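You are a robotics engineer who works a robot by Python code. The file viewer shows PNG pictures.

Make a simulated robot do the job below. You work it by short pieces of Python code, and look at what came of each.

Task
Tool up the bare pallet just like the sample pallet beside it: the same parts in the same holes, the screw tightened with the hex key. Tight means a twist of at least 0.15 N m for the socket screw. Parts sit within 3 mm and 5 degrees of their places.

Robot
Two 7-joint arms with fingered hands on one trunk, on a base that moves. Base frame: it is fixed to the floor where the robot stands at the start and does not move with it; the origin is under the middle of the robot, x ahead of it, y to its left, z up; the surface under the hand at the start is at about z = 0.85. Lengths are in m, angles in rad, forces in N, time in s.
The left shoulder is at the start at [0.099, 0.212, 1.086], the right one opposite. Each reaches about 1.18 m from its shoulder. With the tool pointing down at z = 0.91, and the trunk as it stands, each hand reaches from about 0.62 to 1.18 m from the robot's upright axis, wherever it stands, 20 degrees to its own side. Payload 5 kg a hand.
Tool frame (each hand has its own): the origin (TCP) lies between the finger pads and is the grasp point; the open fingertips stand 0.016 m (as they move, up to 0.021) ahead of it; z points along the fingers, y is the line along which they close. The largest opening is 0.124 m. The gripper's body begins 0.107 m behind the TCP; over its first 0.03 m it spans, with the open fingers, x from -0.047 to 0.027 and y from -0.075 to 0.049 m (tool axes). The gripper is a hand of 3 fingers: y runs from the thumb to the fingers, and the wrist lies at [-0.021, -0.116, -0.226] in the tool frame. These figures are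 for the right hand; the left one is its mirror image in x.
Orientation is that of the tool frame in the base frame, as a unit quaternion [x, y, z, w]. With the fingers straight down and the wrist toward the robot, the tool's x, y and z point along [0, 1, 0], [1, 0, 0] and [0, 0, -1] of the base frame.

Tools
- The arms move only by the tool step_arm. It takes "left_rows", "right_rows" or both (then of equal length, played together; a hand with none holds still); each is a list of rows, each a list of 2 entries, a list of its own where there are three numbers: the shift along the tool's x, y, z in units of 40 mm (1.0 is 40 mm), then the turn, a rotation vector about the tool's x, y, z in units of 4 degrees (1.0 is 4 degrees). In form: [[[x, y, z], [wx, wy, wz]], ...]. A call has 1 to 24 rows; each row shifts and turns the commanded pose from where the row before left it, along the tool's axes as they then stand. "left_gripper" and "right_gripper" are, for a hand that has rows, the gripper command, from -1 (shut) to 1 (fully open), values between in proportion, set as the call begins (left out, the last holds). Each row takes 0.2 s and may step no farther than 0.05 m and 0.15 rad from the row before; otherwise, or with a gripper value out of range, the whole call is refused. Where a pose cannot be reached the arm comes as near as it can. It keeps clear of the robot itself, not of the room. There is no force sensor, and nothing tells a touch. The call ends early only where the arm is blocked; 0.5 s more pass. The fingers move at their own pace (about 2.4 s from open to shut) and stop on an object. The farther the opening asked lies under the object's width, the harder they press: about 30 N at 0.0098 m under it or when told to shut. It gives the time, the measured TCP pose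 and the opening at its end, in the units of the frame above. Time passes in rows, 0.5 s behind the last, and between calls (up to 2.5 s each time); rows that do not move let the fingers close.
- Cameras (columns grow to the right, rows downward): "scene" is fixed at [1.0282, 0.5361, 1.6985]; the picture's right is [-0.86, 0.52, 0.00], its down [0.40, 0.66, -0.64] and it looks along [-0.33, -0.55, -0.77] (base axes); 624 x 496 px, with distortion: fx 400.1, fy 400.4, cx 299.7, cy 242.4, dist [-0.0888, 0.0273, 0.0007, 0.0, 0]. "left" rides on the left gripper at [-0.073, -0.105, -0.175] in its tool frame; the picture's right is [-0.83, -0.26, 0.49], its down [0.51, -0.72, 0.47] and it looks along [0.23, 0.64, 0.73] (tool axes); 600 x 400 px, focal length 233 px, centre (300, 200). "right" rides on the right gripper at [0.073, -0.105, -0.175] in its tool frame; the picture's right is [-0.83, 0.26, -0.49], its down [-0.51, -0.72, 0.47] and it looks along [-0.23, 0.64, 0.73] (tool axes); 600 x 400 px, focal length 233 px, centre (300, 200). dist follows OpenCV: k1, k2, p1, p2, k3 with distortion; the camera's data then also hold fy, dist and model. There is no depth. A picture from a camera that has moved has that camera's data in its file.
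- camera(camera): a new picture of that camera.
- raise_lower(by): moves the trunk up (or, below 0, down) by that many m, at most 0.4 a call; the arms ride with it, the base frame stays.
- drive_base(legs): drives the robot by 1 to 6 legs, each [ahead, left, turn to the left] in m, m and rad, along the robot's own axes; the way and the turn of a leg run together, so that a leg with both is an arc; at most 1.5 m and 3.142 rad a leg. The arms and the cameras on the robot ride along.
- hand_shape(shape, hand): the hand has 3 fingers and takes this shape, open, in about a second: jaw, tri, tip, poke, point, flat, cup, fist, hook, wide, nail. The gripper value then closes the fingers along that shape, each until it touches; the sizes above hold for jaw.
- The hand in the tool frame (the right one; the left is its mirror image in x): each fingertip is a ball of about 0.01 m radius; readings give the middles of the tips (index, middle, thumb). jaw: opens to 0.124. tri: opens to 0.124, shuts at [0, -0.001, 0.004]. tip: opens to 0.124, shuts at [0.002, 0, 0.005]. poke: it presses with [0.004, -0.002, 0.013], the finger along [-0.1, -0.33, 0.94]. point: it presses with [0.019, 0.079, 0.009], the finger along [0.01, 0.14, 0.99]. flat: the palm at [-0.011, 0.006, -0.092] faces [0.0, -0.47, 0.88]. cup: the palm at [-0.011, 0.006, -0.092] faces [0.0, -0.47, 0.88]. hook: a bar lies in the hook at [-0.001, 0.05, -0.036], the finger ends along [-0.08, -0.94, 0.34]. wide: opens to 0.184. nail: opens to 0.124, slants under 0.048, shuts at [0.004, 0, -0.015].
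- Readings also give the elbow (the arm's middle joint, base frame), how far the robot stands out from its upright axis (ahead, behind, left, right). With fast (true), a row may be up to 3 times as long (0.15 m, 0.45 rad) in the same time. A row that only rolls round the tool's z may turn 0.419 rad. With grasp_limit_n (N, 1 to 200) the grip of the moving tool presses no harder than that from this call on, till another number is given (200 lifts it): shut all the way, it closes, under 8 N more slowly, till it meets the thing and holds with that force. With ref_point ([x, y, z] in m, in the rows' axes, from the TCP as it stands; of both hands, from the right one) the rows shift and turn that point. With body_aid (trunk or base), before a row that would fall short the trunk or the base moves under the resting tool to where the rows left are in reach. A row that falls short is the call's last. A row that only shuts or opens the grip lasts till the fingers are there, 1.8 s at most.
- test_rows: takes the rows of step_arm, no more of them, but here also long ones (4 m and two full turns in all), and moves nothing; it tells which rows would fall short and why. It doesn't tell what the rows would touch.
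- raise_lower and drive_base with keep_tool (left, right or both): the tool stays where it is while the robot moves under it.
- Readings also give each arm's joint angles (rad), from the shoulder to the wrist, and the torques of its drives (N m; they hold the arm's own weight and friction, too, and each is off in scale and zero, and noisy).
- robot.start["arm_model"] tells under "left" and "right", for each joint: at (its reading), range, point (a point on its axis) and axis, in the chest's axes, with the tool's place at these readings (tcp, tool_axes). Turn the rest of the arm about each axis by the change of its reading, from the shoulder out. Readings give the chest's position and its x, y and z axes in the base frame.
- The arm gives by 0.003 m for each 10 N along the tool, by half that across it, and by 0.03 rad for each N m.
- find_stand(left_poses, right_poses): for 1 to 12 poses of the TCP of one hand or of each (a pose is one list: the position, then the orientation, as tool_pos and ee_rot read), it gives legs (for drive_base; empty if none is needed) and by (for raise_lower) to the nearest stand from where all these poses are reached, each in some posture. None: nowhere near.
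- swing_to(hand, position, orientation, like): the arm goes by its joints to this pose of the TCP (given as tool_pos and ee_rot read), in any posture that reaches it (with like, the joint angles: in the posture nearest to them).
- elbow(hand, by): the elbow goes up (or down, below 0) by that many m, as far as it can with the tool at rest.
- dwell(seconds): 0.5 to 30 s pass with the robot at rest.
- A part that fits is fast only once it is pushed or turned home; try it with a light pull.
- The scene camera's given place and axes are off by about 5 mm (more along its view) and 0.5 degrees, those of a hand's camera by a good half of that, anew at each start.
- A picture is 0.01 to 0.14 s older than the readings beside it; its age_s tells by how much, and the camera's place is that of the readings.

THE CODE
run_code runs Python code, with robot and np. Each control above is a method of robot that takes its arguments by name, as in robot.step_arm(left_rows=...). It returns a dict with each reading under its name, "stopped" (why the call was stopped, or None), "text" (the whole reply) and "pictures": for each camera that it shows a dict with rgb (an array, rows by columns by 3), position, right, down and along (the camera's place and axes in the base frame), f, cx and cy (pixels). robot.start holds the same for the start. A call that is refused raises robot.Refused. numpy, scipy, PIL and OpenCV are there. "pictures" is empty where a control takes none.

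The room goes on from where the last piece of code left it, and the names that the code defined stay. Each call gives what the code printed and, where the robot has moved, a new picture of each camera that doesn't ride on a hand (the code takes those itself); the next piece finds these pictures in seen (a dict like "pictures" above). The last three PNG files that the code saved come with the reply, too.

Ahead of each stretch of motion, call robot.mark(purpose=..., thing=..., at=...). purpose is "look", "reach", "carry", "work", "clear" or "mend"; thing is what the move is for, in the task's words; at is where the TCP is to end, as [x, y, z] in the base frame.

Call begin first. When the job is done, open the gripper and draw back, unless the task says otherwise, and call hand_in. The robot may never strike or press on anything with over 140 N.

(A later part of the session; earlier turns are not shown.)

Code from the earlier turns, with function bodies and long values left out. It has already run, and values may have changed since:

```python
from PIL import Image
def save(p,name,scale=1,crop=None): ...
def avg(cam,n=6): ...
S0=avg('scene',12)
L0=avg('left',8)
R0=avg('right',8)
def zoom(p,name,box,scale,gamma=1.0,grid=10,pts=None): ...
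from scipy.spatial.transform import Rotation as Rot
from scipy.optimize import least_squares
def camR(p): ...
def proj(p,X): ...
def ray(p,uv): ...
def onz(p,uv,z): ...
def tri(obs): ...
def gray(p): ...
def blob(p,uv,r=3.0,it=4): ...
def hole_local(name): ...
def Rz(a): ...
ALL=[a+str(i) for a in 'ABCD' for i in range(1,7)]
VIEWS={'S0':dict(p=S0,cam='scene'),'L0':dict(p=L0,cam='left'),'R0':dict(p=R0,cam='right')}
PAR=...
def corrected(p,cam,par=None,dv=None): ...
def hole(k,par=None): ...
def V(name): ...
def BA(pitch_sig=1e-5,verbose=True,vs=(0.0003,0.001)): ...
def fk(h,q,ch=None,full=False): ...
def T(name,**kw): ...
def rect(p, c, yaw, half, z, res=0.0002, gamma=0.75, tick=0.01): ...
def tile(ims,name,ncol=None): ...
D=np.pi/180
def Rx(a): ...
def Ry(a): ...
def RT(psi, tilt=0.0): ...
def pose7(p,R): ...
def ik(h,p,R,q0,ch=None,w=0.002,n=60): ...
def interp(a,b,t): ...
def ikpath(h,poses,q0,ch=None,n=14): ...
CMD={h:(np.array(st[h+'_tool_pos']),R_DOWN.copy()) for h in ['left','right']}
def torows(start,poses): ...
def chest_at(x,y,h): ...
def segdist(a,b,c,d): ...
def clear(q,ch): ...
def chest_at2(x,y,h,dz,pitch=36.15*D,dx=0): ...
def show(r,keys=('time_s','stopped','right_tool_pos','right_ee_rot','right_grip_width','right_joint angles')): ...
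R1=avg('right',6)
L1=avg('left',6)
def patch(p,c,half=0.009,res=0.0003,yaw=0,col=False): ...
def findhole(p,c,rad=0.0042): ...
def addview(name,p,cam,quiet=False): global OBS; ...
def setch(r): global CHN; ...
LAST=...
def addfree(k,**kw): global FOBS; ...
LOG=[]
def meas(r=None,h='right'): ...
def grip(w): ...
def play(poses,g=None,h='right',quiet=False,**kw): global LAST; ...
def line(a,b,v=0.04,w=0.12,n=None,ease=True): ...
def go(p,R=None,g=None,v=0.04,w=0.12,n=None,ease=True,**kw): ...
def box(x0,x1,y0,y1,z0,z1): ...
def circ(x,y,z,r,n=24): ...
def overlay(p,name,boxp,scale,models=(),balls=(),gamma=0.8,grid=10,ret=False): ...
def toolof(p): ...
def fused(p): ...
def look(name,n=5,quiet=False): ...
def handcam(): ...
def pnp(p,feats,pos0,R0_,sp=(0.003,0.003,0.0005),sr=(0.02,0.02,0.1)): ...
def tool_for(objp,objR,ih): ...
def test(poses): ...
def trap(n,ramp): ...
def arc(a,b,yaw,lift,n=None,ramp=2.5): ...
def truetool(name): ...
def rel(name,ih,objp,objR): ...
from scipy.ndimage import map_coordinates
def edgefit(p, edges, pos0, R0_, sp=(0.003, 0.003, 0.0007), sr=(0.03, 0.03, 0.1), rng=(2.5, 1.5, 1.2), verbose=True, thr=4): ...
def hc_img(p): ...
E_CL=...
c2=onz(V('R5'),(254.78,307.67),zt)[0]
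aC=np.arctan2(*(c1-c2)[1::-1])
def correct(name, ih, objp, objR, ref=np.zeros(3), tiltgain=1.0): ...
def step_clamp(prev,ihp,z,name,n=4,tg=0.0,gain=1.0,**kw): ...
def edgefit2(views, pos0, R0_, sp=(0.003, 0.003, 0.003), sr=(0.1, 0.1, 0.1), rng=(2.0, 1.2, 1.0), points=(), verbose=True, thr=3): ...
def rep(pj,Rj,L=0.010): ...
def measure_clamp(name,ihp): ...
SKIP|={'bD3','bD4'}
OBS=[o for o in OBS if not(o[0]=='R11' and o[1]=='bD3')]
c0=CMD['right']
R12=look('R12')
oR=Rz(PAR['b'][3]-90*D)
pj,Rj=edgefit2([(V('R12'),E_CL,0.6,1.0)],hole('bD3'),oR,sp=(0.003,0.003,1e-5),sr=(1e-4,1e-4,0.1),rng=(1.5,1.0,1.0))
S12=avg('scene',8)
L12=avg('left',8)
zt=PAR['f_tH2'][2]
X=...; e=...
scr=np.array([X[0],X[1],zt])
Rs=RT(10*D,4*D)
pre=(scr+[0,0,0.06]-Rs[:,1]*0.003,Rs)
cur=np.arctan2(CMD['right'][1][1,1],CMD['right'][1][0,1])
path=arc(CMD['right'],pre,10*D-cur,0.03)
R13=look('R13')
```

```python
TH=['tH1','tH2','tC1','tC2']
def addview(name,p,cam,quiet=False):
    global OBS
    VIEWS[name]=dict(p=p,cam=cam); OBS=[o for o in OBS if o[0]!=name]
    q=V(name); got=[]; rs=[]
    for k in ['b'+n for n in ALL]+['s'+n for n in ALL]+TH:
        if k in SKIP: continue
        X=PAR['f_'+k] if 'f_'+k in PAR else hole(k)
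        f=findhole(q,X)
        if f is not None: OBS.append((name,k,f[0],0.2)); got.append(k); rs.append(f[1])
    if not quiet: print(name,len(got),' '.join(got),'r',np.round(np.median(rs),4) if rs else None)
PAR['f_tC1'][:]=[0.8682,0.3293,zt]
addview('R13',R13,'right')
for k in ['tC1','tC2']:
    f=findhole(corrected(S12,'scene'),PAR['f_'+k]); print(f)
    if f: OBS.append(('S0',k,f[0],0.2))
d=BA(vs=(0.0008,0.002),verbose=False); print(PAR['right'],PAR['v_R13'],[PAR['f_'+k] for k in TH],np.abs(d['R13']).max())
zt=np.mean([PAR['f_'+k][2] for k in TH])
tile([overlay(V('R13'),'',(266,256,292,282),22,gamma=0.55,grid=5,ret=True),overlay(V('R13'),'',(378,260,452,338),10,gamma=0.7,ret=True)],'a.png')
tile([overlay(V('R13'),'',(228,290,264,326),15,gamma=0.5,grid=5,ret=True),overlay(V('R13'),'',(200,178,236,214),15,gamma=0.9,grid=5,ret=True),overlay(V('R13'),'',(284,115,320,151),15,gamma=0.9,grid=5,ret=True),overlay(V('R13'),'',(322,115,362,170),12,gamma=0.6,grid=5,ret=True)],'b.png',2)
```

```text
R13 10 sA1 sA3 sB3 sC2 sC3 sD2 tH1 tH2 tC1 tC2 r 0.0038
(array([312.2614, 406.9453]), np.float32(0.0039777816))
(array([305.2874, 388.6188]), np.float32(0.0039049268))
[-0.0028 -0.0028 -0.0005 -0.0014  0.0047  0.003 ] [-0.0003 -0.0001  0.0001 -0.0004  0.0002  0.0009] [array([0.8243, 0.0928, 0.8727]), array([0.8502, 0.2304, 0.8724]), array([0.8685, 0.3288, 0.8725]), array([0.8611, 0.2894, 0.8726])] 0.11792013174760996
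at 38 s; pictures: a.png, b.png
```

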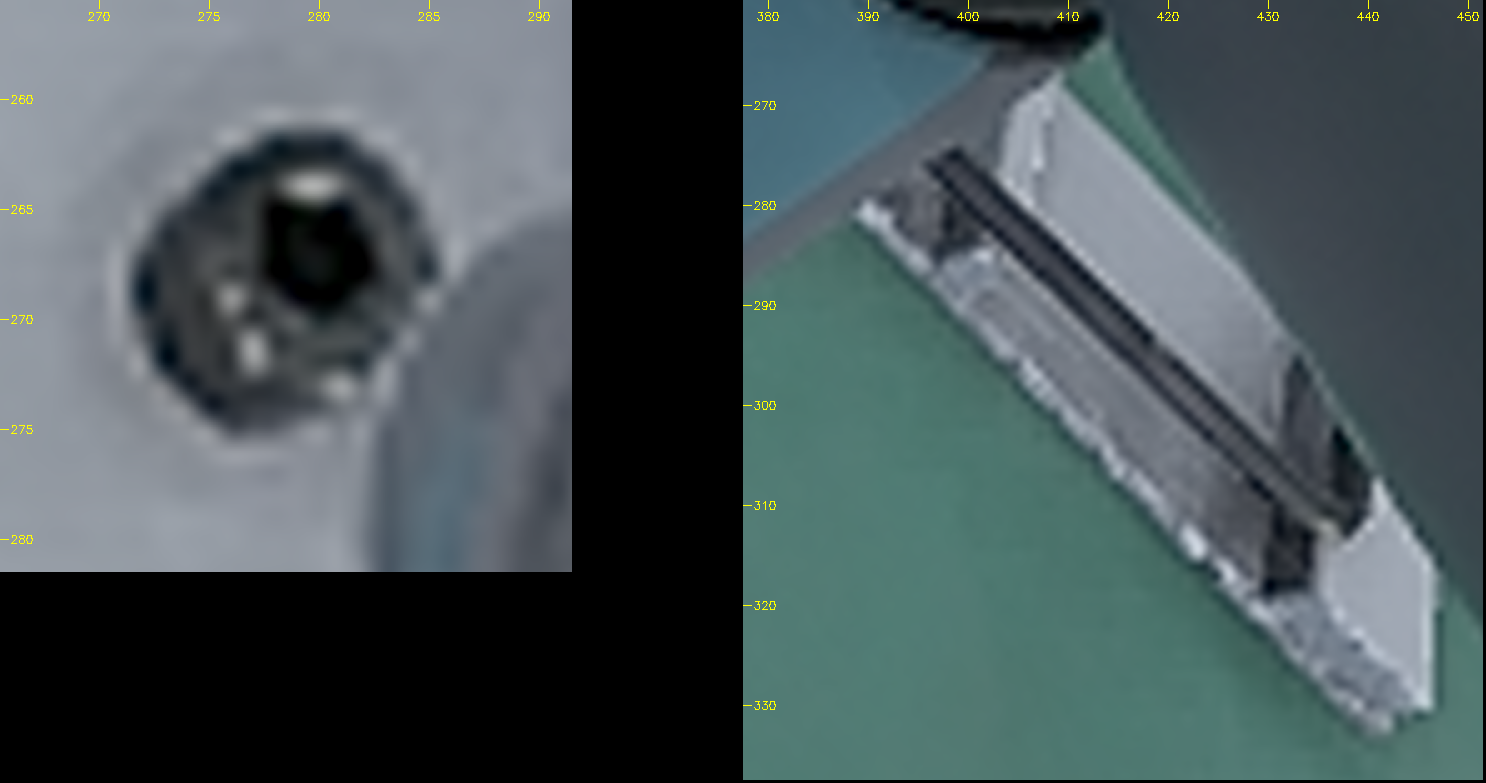

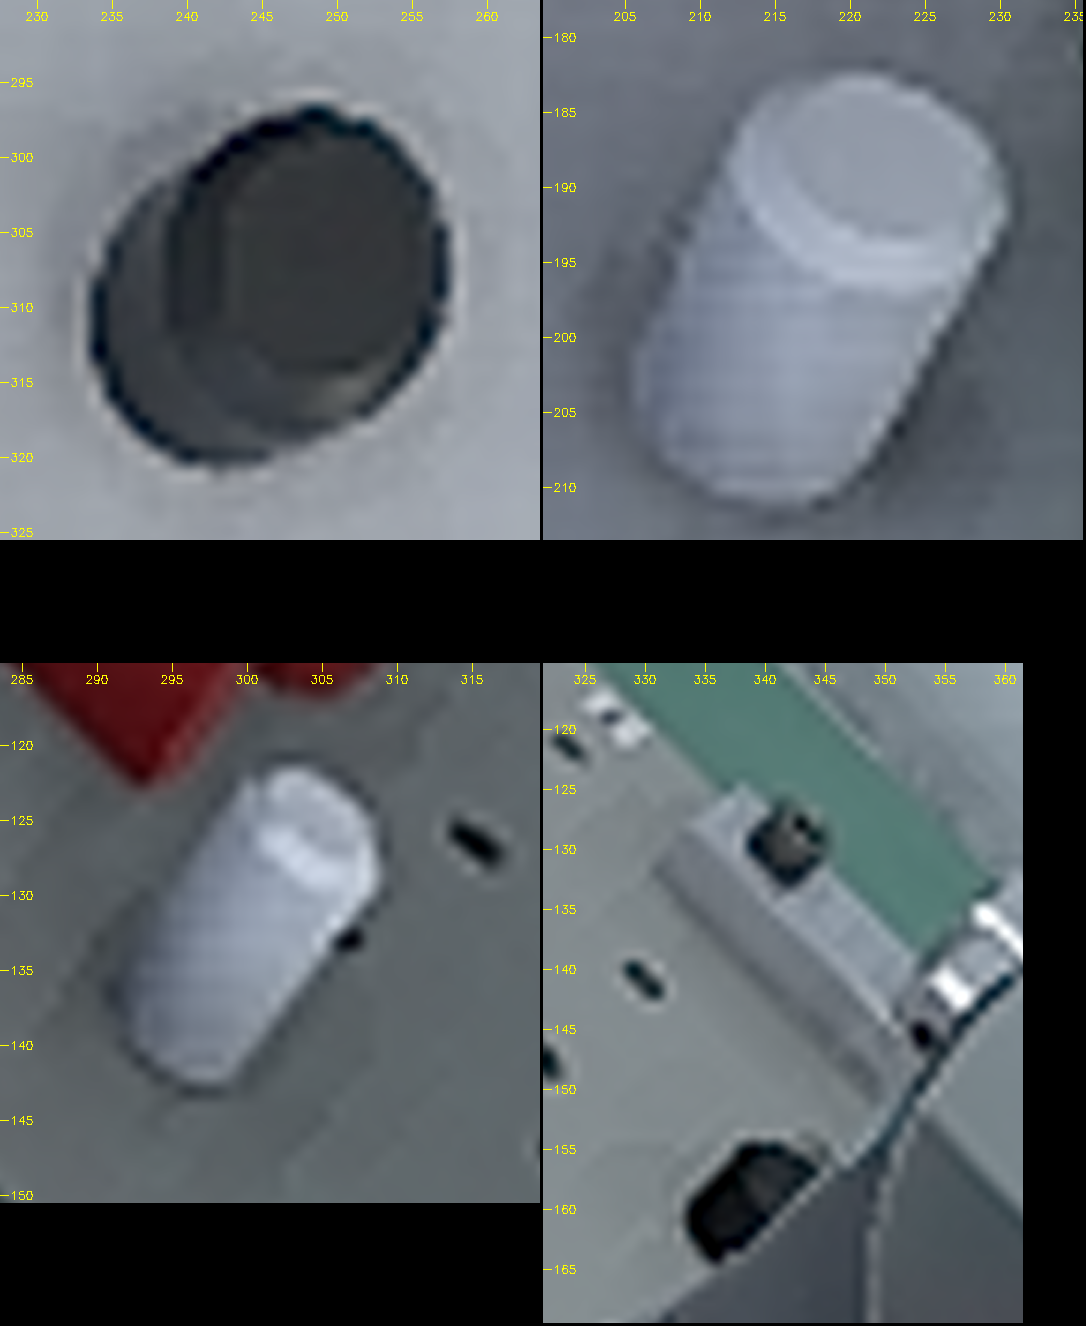

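```python
from scipy.spatial import ConvexHull
def revpts(prof,n=72):
    t=np.linspace(0,2*np.pi,n,endpoint=False)
    return np.concatenate([np.c_[r_*np.cos(t),r_*np.sin(t),np.full(n,z_)] for r_,z_ in prof])
def support(p,X,dirs):
    u=proj(p,X); s_=u@dirs.T; return s_.max(0),u,s_
def silfit(views,model,x0,sig,rng=(2.5,1.5,1.0),verbose=True,masks=None,thr=5):
    # model(x)-> 3D points whose hull is the silhouette
    x=np.array(x0,float); x0=x.copy(); sig=np.array(sig,float)
    for rg in rng:
        ms=[]
        for vi,p in enumerate(views):
            u=proj(p,model(x)); hv=u[ConvexHull(u).vertices]; seg=np.roll(hv,-1,0)-hv; L=np.linalg.norm(seg,axis=1); cs=np.r_[0,np.cumsum(L)]
            ss=np.arange(0,cs[-1],0.8); k=np.searchsorted(cs,ss,'right')-1; t=seg[k]/L[k,None]; q=hv[k]+t*(ss-cs[k])[:,None]; nn=np.c_[t[:,1],-t[:,0]]
            A=255*(np.clip(np.asarray(p['rgb'],float),0,255)/255)**0.9; o=np.arange(-rg-0.5,rg+0.51,0.1)
            Q=q[:,None]+o[None,:,None]*nn[:,None]
            prof=np.stack([map_coordinates(A[...,c],[Q[...,1],Q[...,0]],order=3,mode='nearest') for c in range(3)],-1)
            g=np.linalg.norm(prof[:,10:]-prof[:,:-10],axis=2); oo=o[5:-5]; j=g.argmax(1); gm=g.max(1); ok=(j>0)&(j<len(oo)-1)&(gm>thr)
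            if masks and masks[vi]: ok&=masks[vi](q)
            ms.append((p,nn[ok],((q+oo[j][:,None]*nn)*nn).sum(1)[ok],np.clip(gm/25,0,1)[ok]))
        def res(x):
            X=model(x); return np.concatenate([(support(p,X,nn)[0]-t)*w/0.5 for p,nn,t,w in ms]+[(x-x0)/sig])
        s_=least_squares(res,x,x_scale=sig,loss='soft_l1',f_scale=0.8); x=s_.x
    if verbose: print(' fit',x.round(4),'sd',np.sqrt(np.diag(np.linalg.pinv(s_.jac.T@s_.jac))).round(4),'rms',[round(float(np.sqrt(np.mean((support(p,model(x),nn)[0]-t)**2))),2) for p,nn,t,w in ms])
    return x
def cylmodel(z0,ch_): return lambda x: revpts([(x[2],0),(x[2],x[3]-ch_),(x[2]-ch_,x[3])])+[x[0],x[1],z0]
vs_=[V('R13'),V('S0'),V('R1'),V('R0'),V('L0')]
xs=silfit([V('R13')],cylmodel(zt,0.0005),[0.8865,0.123,0.0063,0.007],[.003,.003,.001,.002],masks=[lambda q:~((q[:,0]>282)&(q[:,1]>267))])
xs=silfit(vs_,cylmodel(zt,0.0005),xs,[.003,.003,.001,.002],masks=[lambda q:~((q[:,0]>282)&(q[:,1]>267)),None,None,None,None])
xk=silfit(vs_,cylmodel(zt,0.002),[0.8311,0.1325,0.009,0.015],[.003,.003,.001,.003])
xt=silfit(vs_[:3],cylmodel(zt,0.002),[0.9041,0.219,0.009,0.030],[.003,.003,.001,.003])
xsh=silfit(vs_[:3],cylmodel(zt,0.002),[0.842,0.190,0.009,0.015],[.003,.003,.001,.003])
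zs=PAR['s'][2]; print('sample',hole('sA2'),hole('sB4'))
_=silfit(vs_[:3]+[V('L0')],cylmodel(zs,0.002),list(hole('sA2')[:2])+[0.009,0.030],[.003,.003,.001,.003])
_=silfit(vs_[1:],cylmodel(zs,0.002),list(hole('sB4')[:2])+[0.009,0.015],[.003,.003,.001,.003])
print('socket',onz(V('R13'),(279.9,266.9),zt+xs[3]), onz(V('R13'),(279.9,266.9),zt+0.006))
Image.fromarray(rect(V('R13'),xs[:2],0,0.012,zt+xs[3],res=0.00004,gamma=0.5,tick=0.003)).save('a.png')
```

```text
fit [0.8859 0.1221 0.0064 0.0082] sd [0.0003 0.0002 0.0002 0.0008] rms [0.13]
 fit [0.8859 0.1223 0.0062 0.008 ] sd [0.0001 0.0001 0.0001 0.0003] rms [0.24, 0.51, 0.12, 0.18, 0.19]
 fit [0.8318 0.1322 0.0087 0.0158] sd [0.0001 0.0001 0.0001 0.0002] rms [0.2, 0.27, 0.19, 0.2, 0.33]
 fit [0.9045 0.2204 0.0089 0.0311] sd [0.0001 0.0001 0.0001 0.0003] rms [0.22, 0.23, 0.26]
 fit [0.8423 0.1903 0.0081 0.0165] sd [0.0002 0.0001 0.0001 0.0006] rms [0.38, 0.4, 0.4]
sample [1.1022 0.2044 0.877 ] [1.1291 0.1191 0.877 ]
 fit [1.1023 0.2043 0.0087 0.032 ] sd [0.0002 0.0001 0.0001 0.0003] rms [0.26, 0.4, 0.18, 0.2]
 fit [1.1292 0.1193 0.0084 0.0155] sd [0.0002 0.0002 0.0001 0.0004] rms [0.1, 0.17, 0.2, 0.19]
socket [[0.8858 0.1225 0.8806]] [[0.887  0.122  0.8786]]
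at 38 s; pictures: a.png
```

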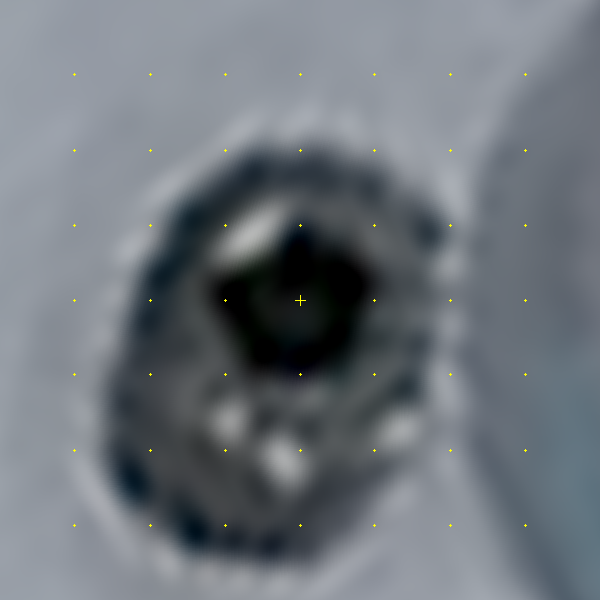

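```python
hc=hc_img(R13)
tile([overlay(hc_img(p_),'',(278,200,335,262),10,balls=[(np.array(t),0.0095) for t in p_['tips'][:2]],gamma=0.6,ret=True) for p_ in [R13,R12,VIEWS['R3']['p']]],'a.png')
print(R13['tips'],R12['tips'])
```

```text
[[ 0.0113  0.0219  0.0044]
 [-0.0118  0.0214  0.0051]
 [ 0.0001 -0.0237  0.0038]] [[ 0.0119  0.0292  0.0059]
 [-0.0133  0.0302  0.0048]
 [-0.0002 -0.031   0.0027]]
at 38 s; pictures: a.png
```

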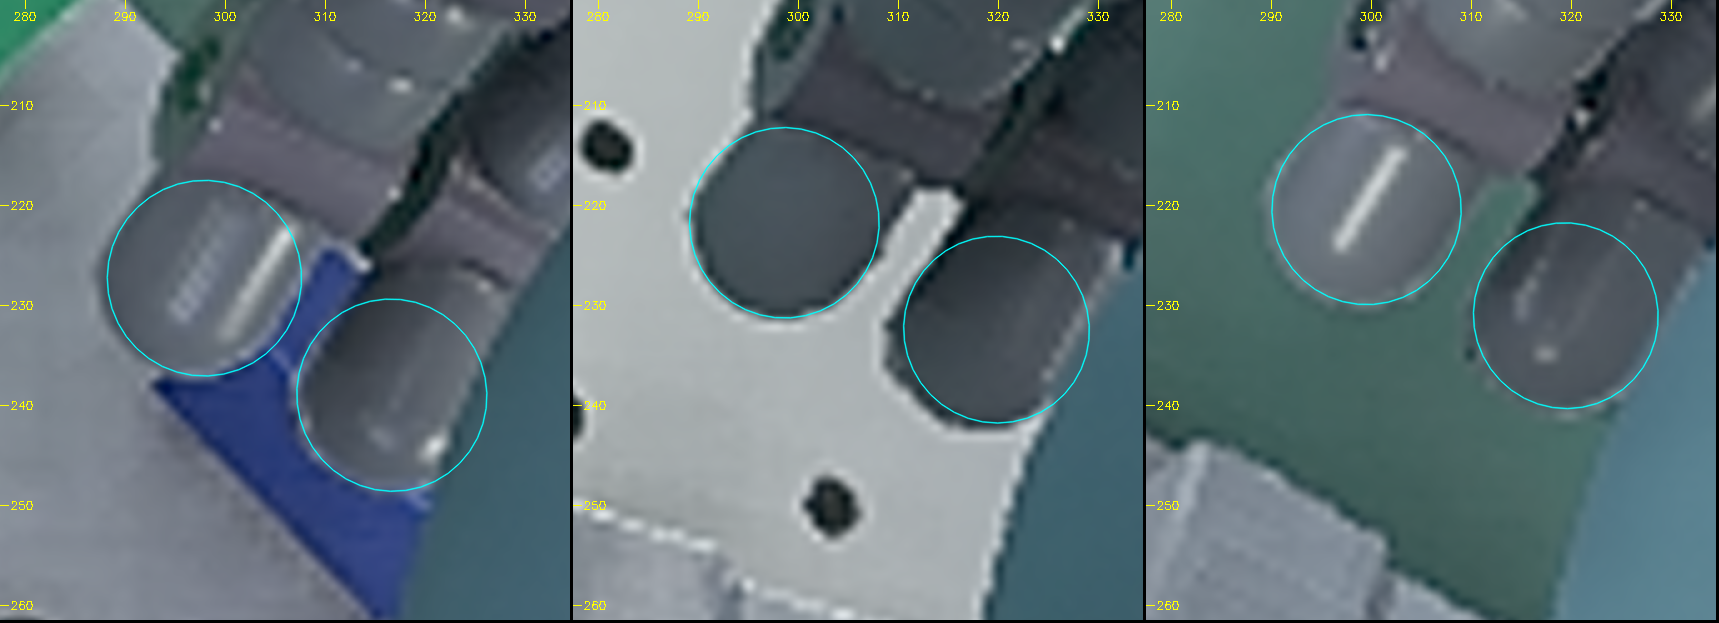

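```python
def offs(name):
    tp,tR=truetool(name); print('true-cmd mm',((tp-CMD['right'][0])*1000).round(2),Rot.from_matrix(tR@CMD['right'][1].T).as_rotvec().round(4),'true',tp); return tp-CMD['right'][0]
o=offs('R13')
scr=np.array([xs[0],xs[1],zt])
hy=Rs[:,1].copy(); hy[2]=0
want=scr+[0,0,0.0145]-hy*0.003-np.r_[(Rs[:2,2]*0.004),0]; print(want)
r=go(want-0.5*o,Rs,g=grip(0.019),n=7)
R14=look('R14'); BA(vs=(0.0008,0.002),verbose=False); o=offs('R14')
overlay(V('R14'),'a.png',(265,210,335,295),11,[(np.array(circ(0,0,8,6.5)+circ(0,0,0,6.5))/1000,scr,np.eye(3))],gamma=0.6)
```

```text
true-cmd mm [-0.13  0.08 -0.43] [-0.0004  0.0024 -0.0007] true [0.8839 0.1226 0.932 ]
[0.8827 0.1217 0.8871]
t 39.4 pos [0.8818 0.1215 0.8933] err mm [-0.9 -0.2  6. ] rot err [ 0.0008  0.0031 -0.0016] w 0.0186
  q [1.515, 0.518, -1.318, 1.662, 0.593, -1.197, 1.007] tau [37.33, 1.05, 16.69, 5.35, -0.23, 0.7, -0.08] tips [[0.013, 0.0187, 0.0055], [-0.0122, 0.0192, 0.0053], [-0.0014, -0.019, 0.0036]]
R14 9 sA1 sA3 sB3 sC3 sD2 tH1 tH2 tC1 tC2 r 0.004
true-cmd mm [-0.63  0.28  4.99] [ 0.0007  0.0029 -0.0018] true [0.8821 0.122  0.8923]
at 39 s; pictures: scene, a.png
```

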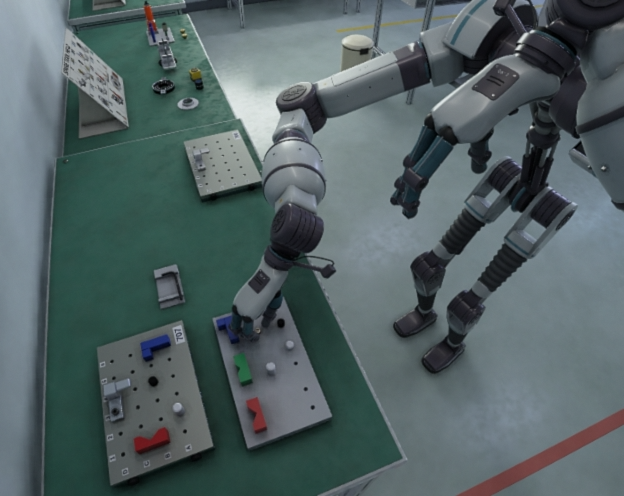

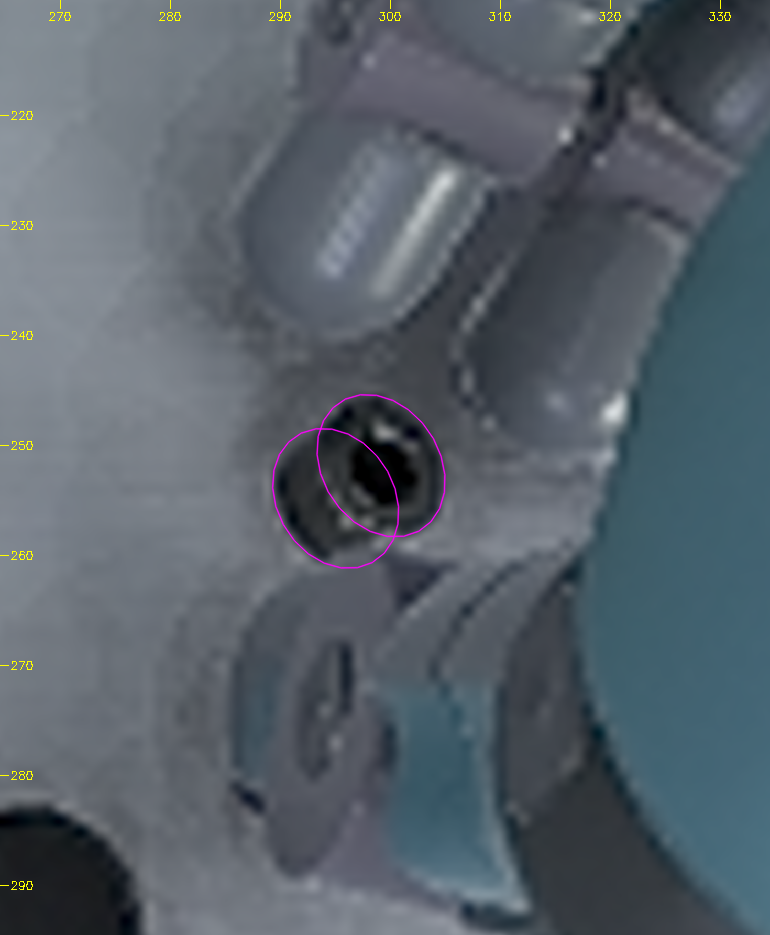

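```python
S14=avg('scene',8); L14=avg('left',8); tp,tR=truetool('R14')
balls=[(tp+tR@np.array(t),0.0095) for t in LAST['right_fingertips']]
tile([overlay(corrected(S14,'scene'),'',(215,285,295,355),10,balls=balls,gamma=0.6,ret=True),overlay(corrected(L14,'left',PAR,PAR['v_L5']),'',(370,160,440,230),10,balls=balls,gamma=0.6,ret=True)],'a.png')
zoom(S14,'b.png',(225,305,280,350),18,0.5)
save(R14,'r.png',2)
```

```text
at 39 s; pictures: a.png, b.png, r.png
```

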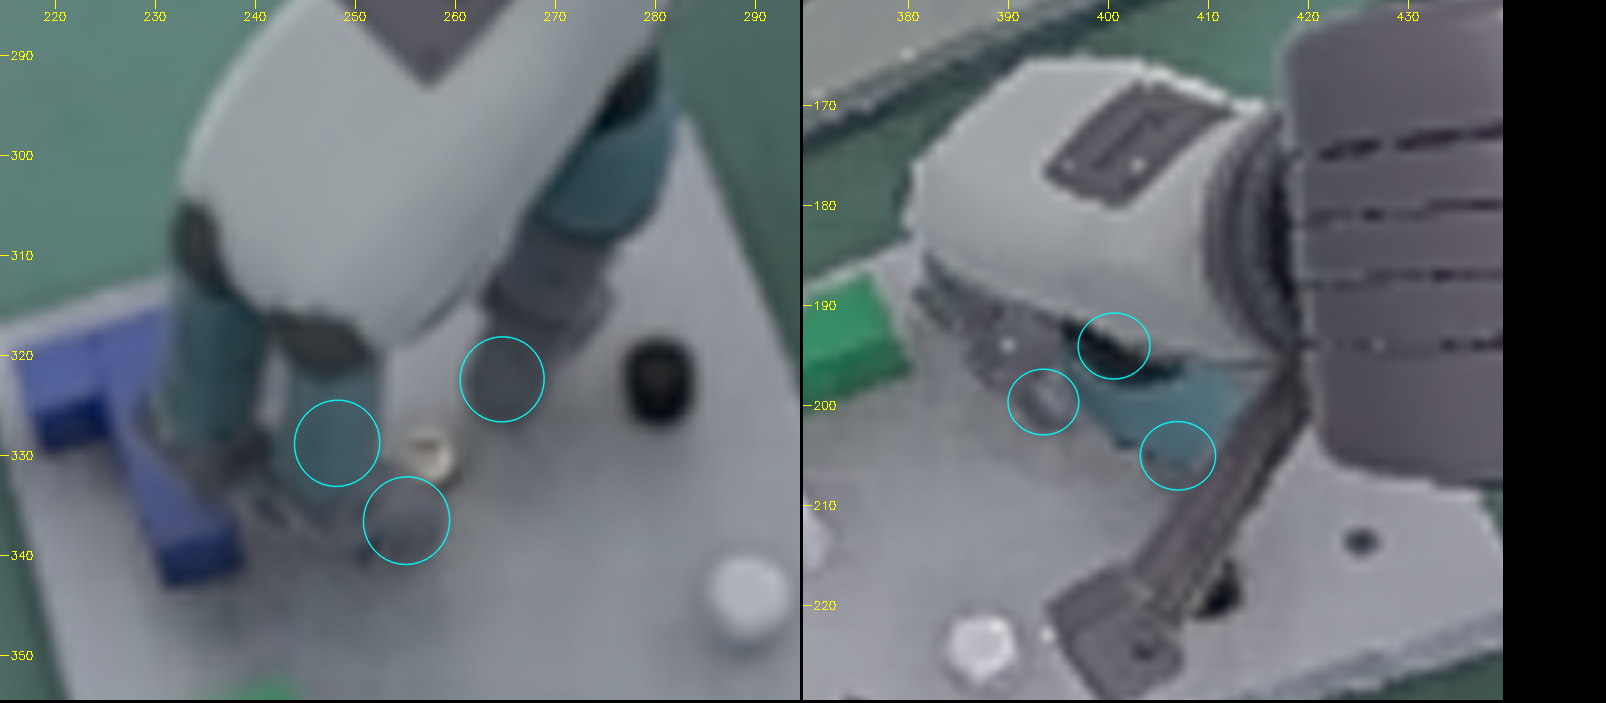

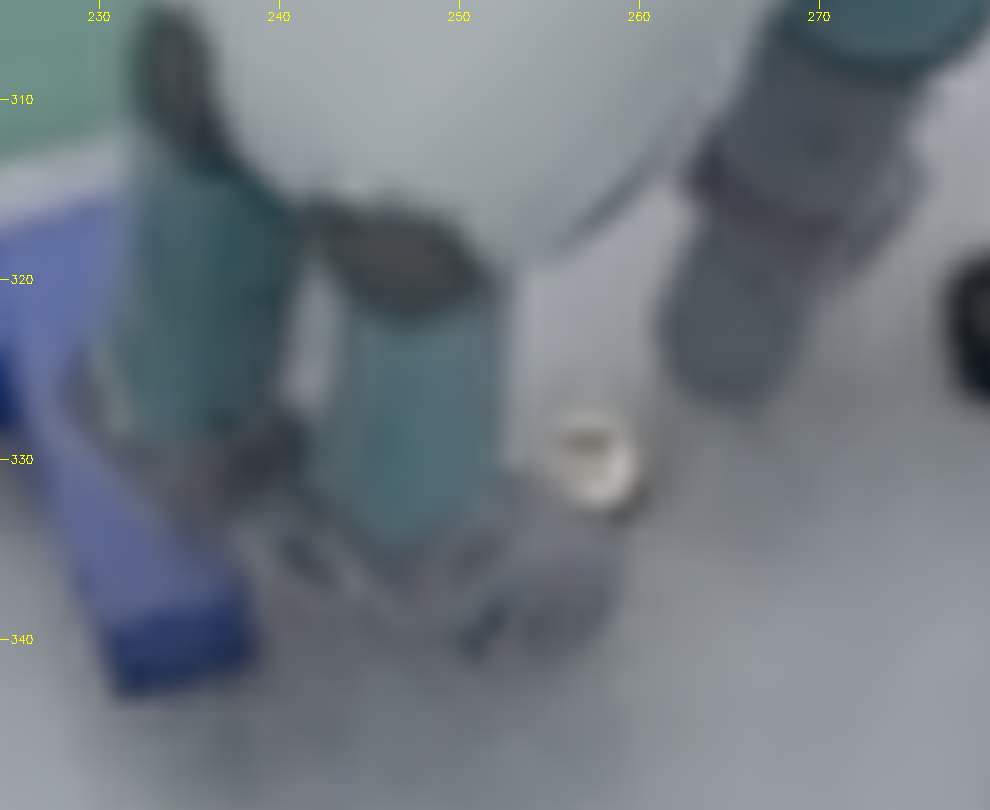

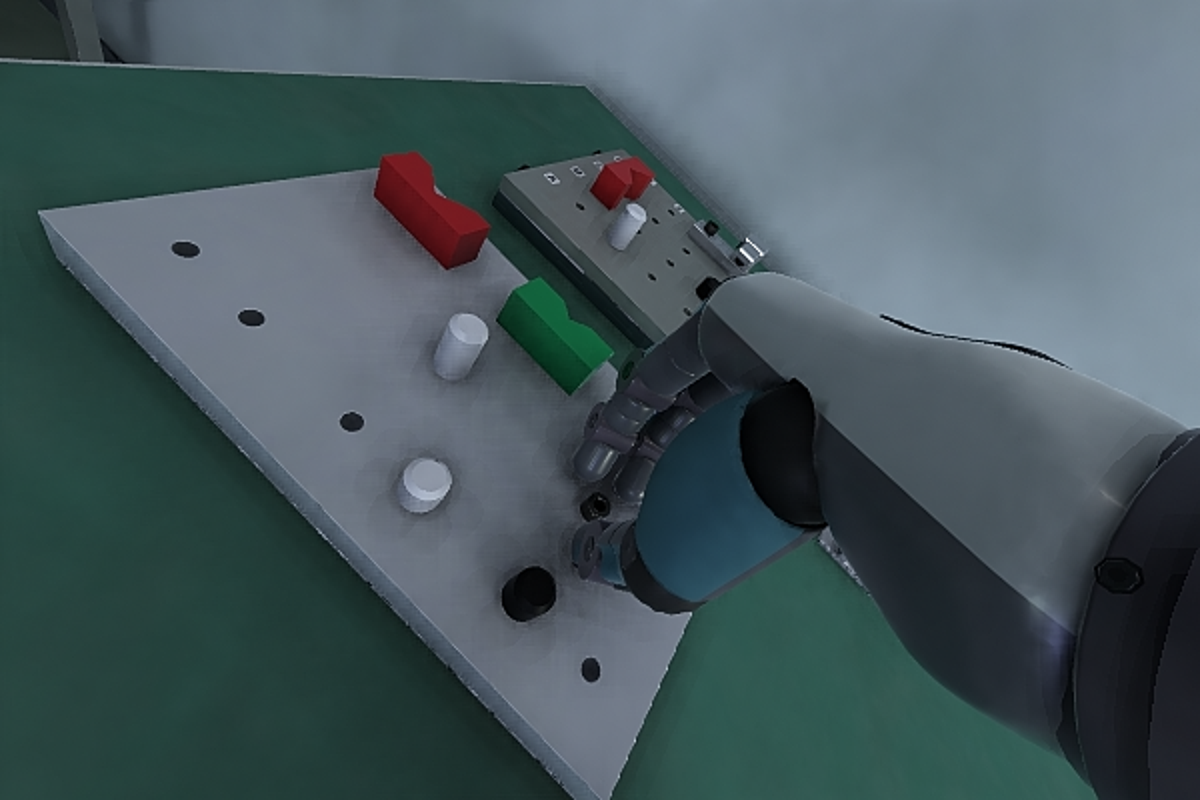

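```python
setch(LAST)
Sq=corrected(S14,'scene'); Lq=corrected(L14,'left',PAR,PAR['v_L5'])
zoom(R14,'a.png',(275,150,385,310),7,0.55)
for nm,o_ in [('DIP',[(V('R14'),(296,207.5)),(Sq,(251.3,339.5))]),('PIP',[(V('R14'),(314.3,184.5)),(Sq,(241.5,335.5))])]:
    X,e=tri([(p,np.array(u)) for p,u in o_]); print(nm,X,tR.T@(X-tp),e)
P_,R_,pts,ax=fk('right',LAST['right_joint angles'],CHN,True)
J=np.vstack([np.cross(ax,P_-pts).T,ax.T]); dt=np.array(LAST['right_joint torques'])-np.array(LOG[-2][1]['right_joint torques'])
print(dt,np.linalg.lstsq(J[:3].T,-dt,rcond=None)[0],np.linalg.lstsq(J.T,-dt,rcond=None)[0])
print(onz(corrected(S14,'scene'),[(238,337),(230,339.5),(216,320),(231.8,315)],zt+0.022))
tile([overlay(corrected(S14,'scene'),'',(210,310,245,348),16,gamma=0.6,ret=True),overlay(corrected(S12,'scene'),'',(210,310,245,348),16,gamma=0.6,ret=True)],'b.png')
```

```text
DIP [0.9107 0.149  0.9016] [ 0.0217  0.0334 -0.0071] [array([2.14, 0.41]), array([0.64, 0.74])]
PIP [0.9275 0.1463 0.9263] [ 0.0162  0.0511 -0.0307] [array([5.88, 1.19]), array([1.65, 2.14])]
[-6.24 -1.04 -4.64 -1.1   0.75 -0.27 -0.1 ] [-0.5797 -2.267   8.7067] [-0.4395 -2.4729  8.7119  0.2251  0.1287  0.0627]
[[0.9326 0.1231 0.8946]
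 [0.9503 0.1197 0.8946]
 [0.9574 0.0599 0.8946]
 [0.9211 0.0662 0.8946]]
at 39 s; pictures: a.png, b.png
```

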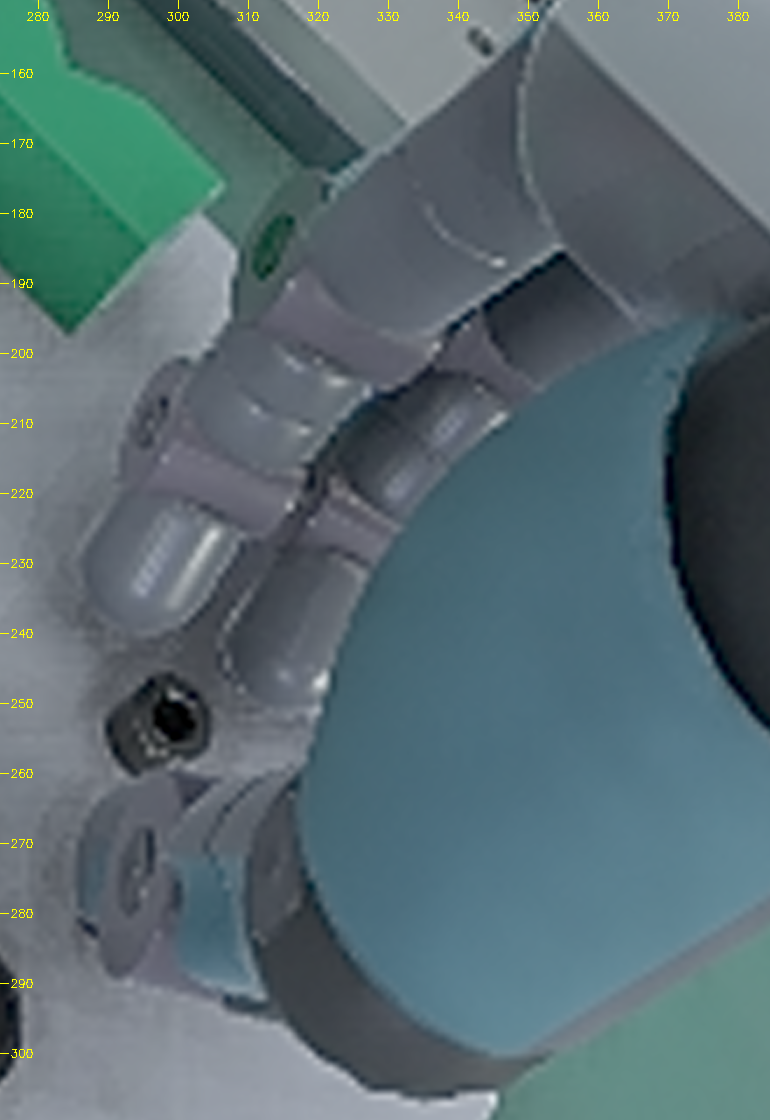

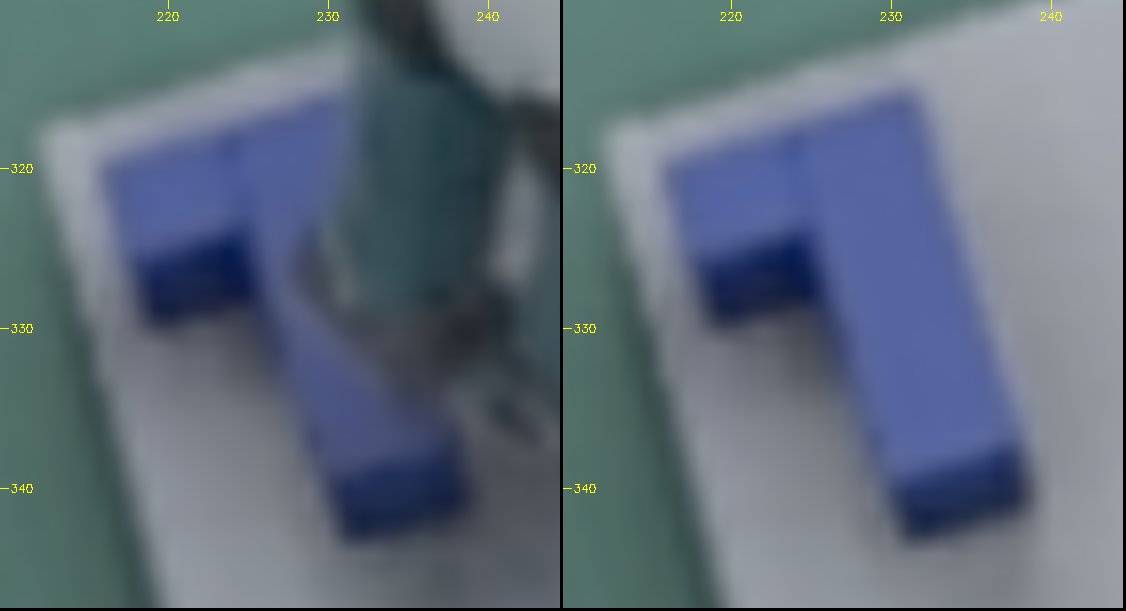

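```python
robot.mark(purpose='mend',thing='socket screw',at=[float(scr[0]),float(scr[1]),float(zt+0.055)])
Rs=RT(70*D); c0=CMD['right']; c1=(scr+[0,0,0.055],Rs)
n=10; path=[]
for u in trap(n,2):
    p_,R_=interp(c0,c1,max(0,(u-0.15)/0.85)); p_[2]=c0[0][2]+(c1[0][2]-c0[0][2])*np.sin(u*np.pi/2)**0.8; path.append((p_,R_))
print(np.linalg.norm(np.array(torows(c0,path)),axis=2).max(0))
r=play(path)
r=robot.hand_shape(shape='nail',hand='right'); print(r['right_fingertips'],r['right_grip_width'])
robot.mark(purpose='reach',thing='socket screw',at=[float(scr[0]),float(scr[1]),float(zt+0.002)])
c0=CMD['right']
r=play([c0]*4+line(c0,(scr+[0,0,0.025],Rs),n=7),g=grip(0.023))
R15=look('R15'); BA(vs=(0.0008,0.002),verbose=False); o=offs('R15')
tp,tR=truetool('R15'); balls=[(tp+tR@np.array(t),0.0095) for t in LAST['right_fingertips']]
overlay(V('R15'),'a.png',(255,160,375,310),7,[(np.array(circ(0,0,8,6.5)+circ(0,0,0,6.5))/1000,scr,np.eye(3))],balls=balls,gamma=0.6)
S15=avg('scene',8);L15=avg('left',8)
tile([overlay(corrected(S15,'scene'),'',(215,285,295,365),10,balls=balls,gamma=0.6,ret=True),overlay(corrected(L15,'left',PAR,PAR['v_L5']),'',(370,160,440,230),10,balls=balls,gamma=0.6,ret=True)],'b.png')
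```

```text
[0.189  2.1051]
t 42.0 pos [0.8867 0.1218 0.9268] err mm [ 0.8 -0.5 -0.8] rot err [ 0.0032 -0.0046  0.0013] w 0.0199
  q [1.625, 0.513, -1.295, 1.381, 1.539, -1.018, -0.478] tau [46.55, 1.72, 20.84, 5.64, 0.71, 1.1, -0.03] tips [[0.0118, 0.0194, 0.0051], [-0.0122, 0.0192, 0.0053], [0.0003, -0.0201, 0.0025]]
[[0.0006, 0.0708, 0.0035], [-0.0124, -0.006, -0.0537], [-0.0004, -0.0706, 0.0021]] 0.1107
t 47.6 pos [0.8866 0.1225 0.8965] err mm [ 0.7  0.2 -1.1] rot err [ 0.0036 -0.0027 -0.0006] w 0.0232
  q [1.602, 0.508, -1.318, 1.36, 1.538, -0.979, -0.501] tau [47.41, 2.13, 20.53, 6.32, 0.55, 1.07, -0.01] tips [[0.0039, 0.0217, -0.0144], [-0.0128, -0.0053, -0.0562], [0.0022, -0.0231, -0.0164]]
R15 5 sA5 tH1 tH2 tC1 tC2 r 0.0042
true-cmd mm [ 0.29  0.01 -0.37] [ 0.0034 -0.001  -0.0026] true [0.8862 0.1223 0.8972]
at 48 s; pictures: scene, a.png, b.png
```

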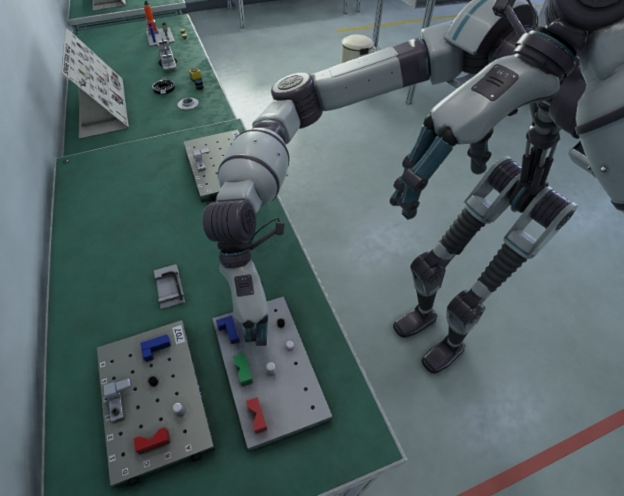

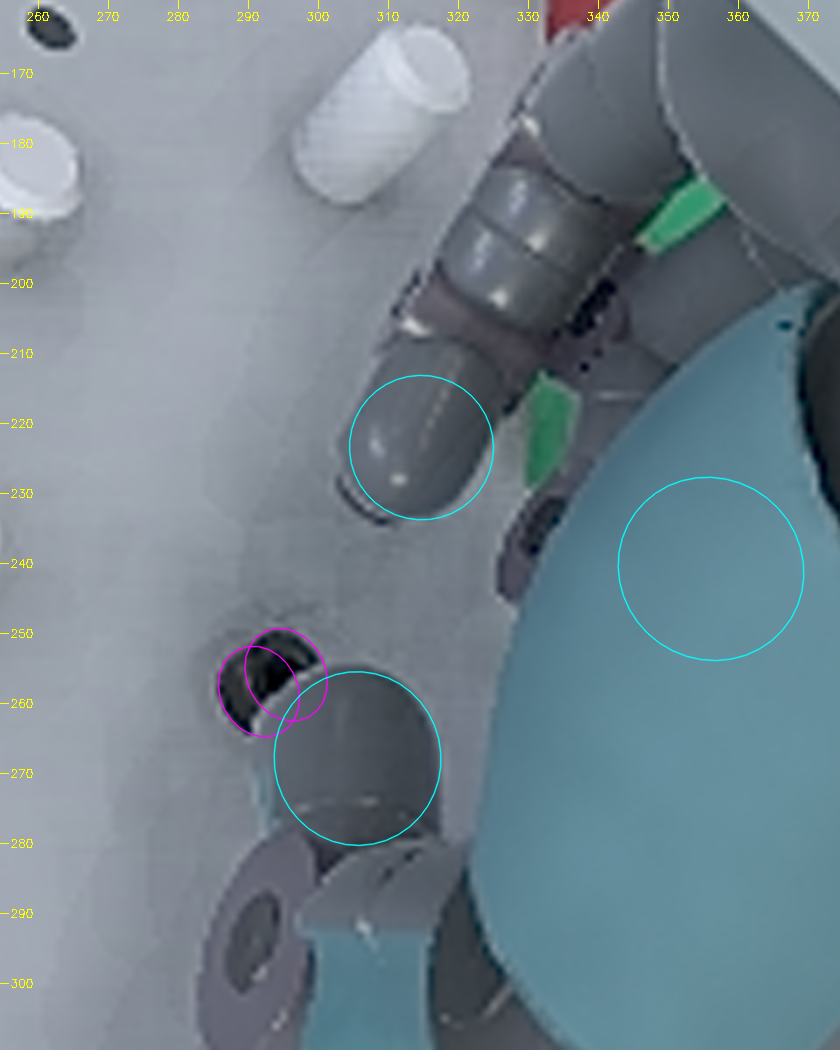

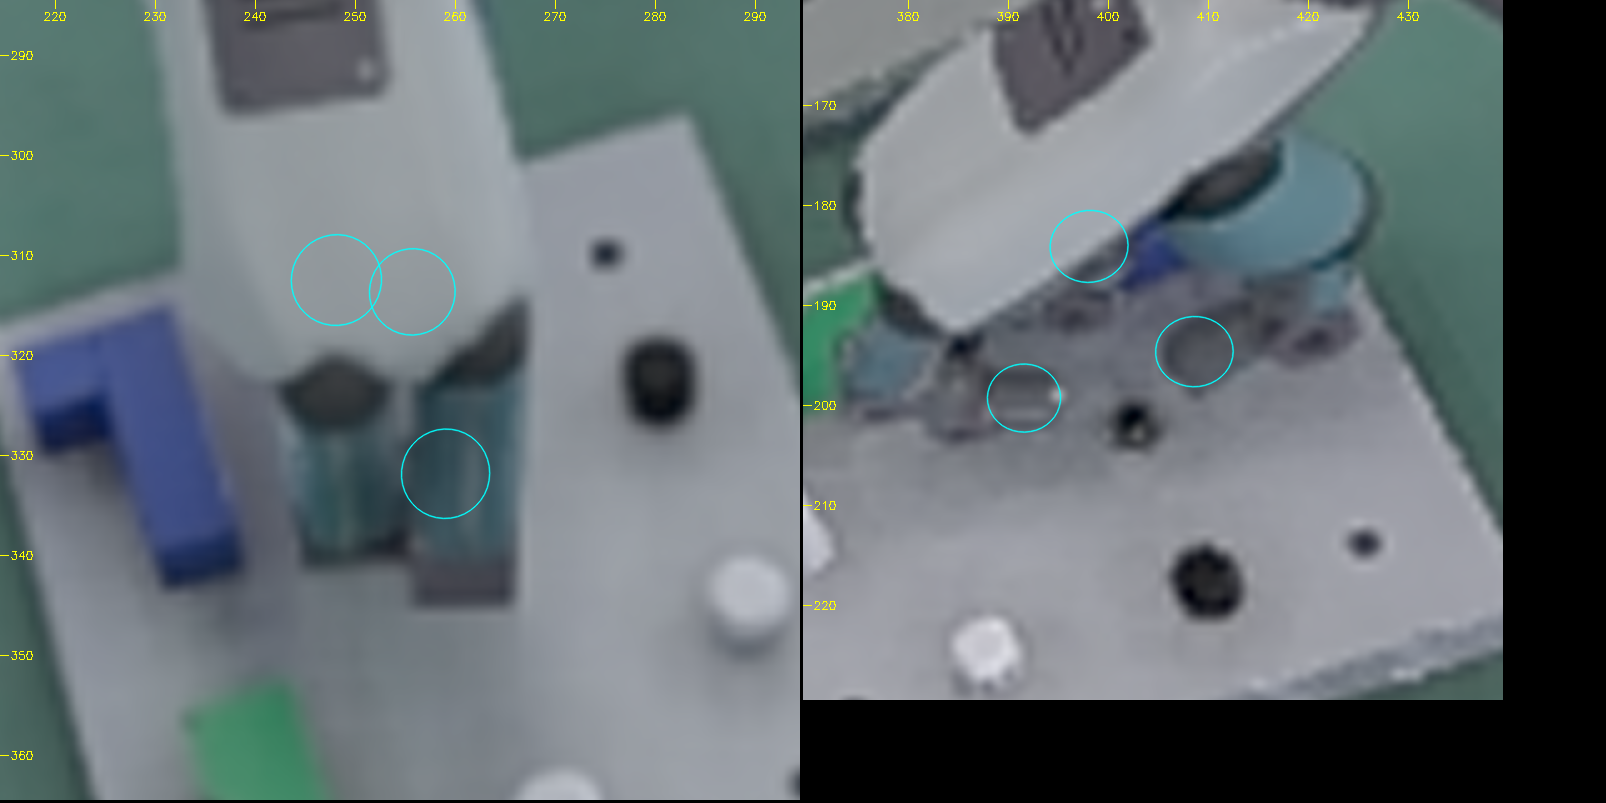

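```python
want=scr-Rs[:,0]*0.0034+Rs[:,1]*0.0005+[0,0,-0.0045]
r=go(want-np.r_[0.5*o[:2],0],Rs,n=6)
R16=look('R16'); BA(vs=(0.0008,0.002),verbose=False); o=offs('R16')
tp,tR=truetool('R16'); balls=[(tp+tR@np.array(t),0.0095) for t in LAST['right_fingertips']]
print('screw in tool',tR.T@(scr-tp))
overlay(V('R16'),'a.png',(275,200,345,290),11,[(np.array(circ(0,0,8,6.5)+circ(0,0,0,6.5))/1000,scr,np.eye(3))],balls=balls[::2],gamma=0.6)
```

```text
t 49.2 pos [0.8879 0.1207 0.869 ] err mm [-1.2 -0.9  0.9] rot err [ 0.0056 -0.003  -0.0006] w 0.0233
  q [1.569, 0.492, -1.316, 1.323, 1.531, -0.956, -0.536] tau [45.28, 2.5, 19.27, 6.43, 0.56, 0.84, -0.02] tips [[0.0052, 0.0222, -0.0153], [-0.0128, -0.0053, -0.0562], [0.0022, -0.0231, -0.0164]]
R16 4 tH1 tH2 tC1 tC2 r 0.0041
true-cmd mm [0.15 0.41 1.17] [ 0.0051 -0.0016 -0.0035] true [0.8893 0.122  0.8692]
screw in tool [ 0.0033 -0.0009 -0.0033]
at 49 s; pictures: scene, a.png
```

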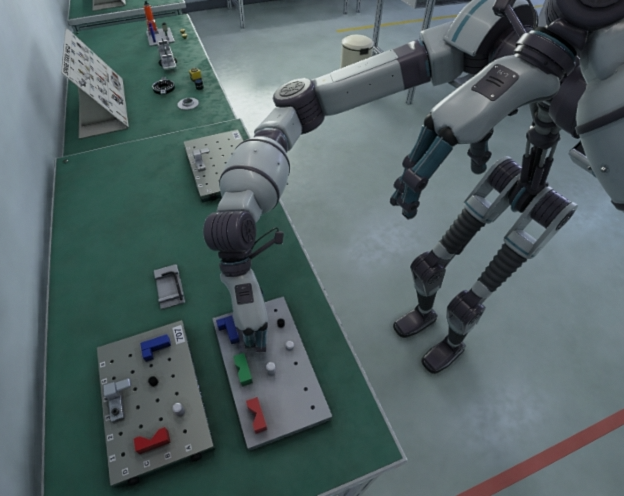

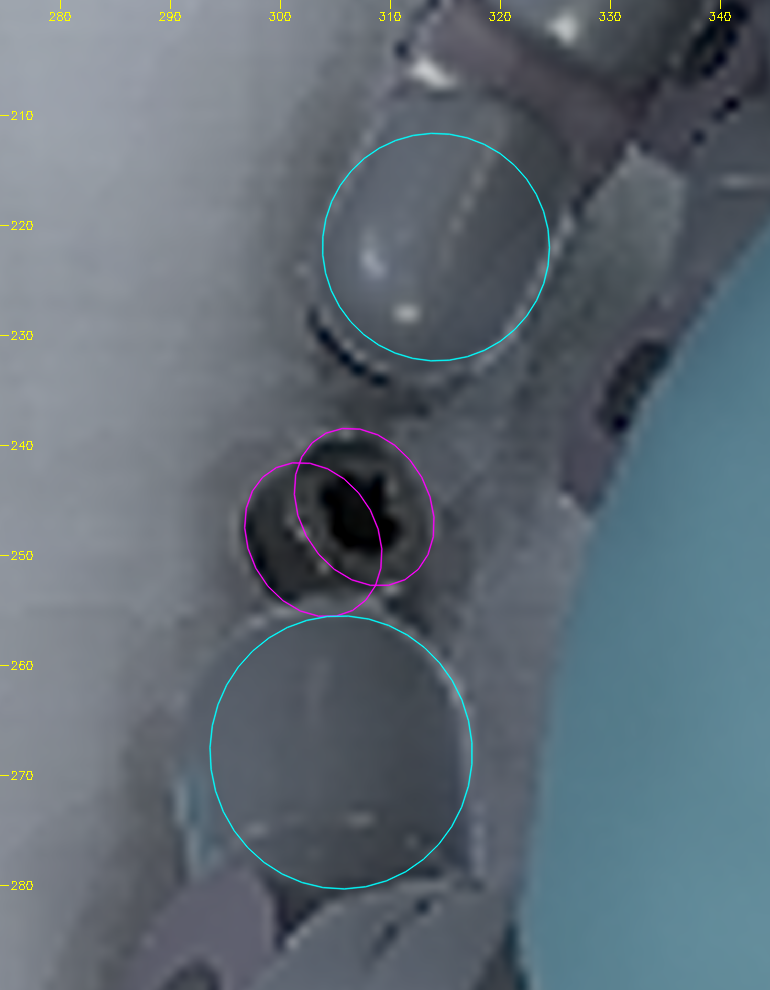

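```python
r=play([CMD['right']],g=-1,grasp_limit_n=5)
R17=look('R17'); BA(vs=(0.0008,0.002),verbose=False); o=offs('R17')
overlay(V('R17'),'a.png',(275,200,345,290),11,[(np.array(circ(0,0,8,6.5)+circ(0,0,0,6.5))/1000,scr,np.eye(3))],gamma=0.6)
```

```text
t 50.5 pos [0.889  0.1218 0.868 ] err mm [-0.1  0.2 -0.1] rot err [ 0.0036 -0.0027 -0.0006] w 0.0074
  q [1.569, 0.494, -1.316, 1.323, 1.531, -0.956, -0.536] tau [46.84, 3.19, 19.53, 6.34, 0.42, 0.93, -0.06] tips [[0.0058, 0.0122, -0.0145], [-0.0129, -0.0047, -0.0586], [0.004, -0.0161, -0.0177]]
R17 4 tH1 tH2 tC1 tC2 r 0.0042
true-cmd mm [0.03 0.36 0.53] [ 0.0038 -0.0009 -0.0025] true [0.8892 0.1219 0.8686]
at 50 s; pictures: scene, a.png
```

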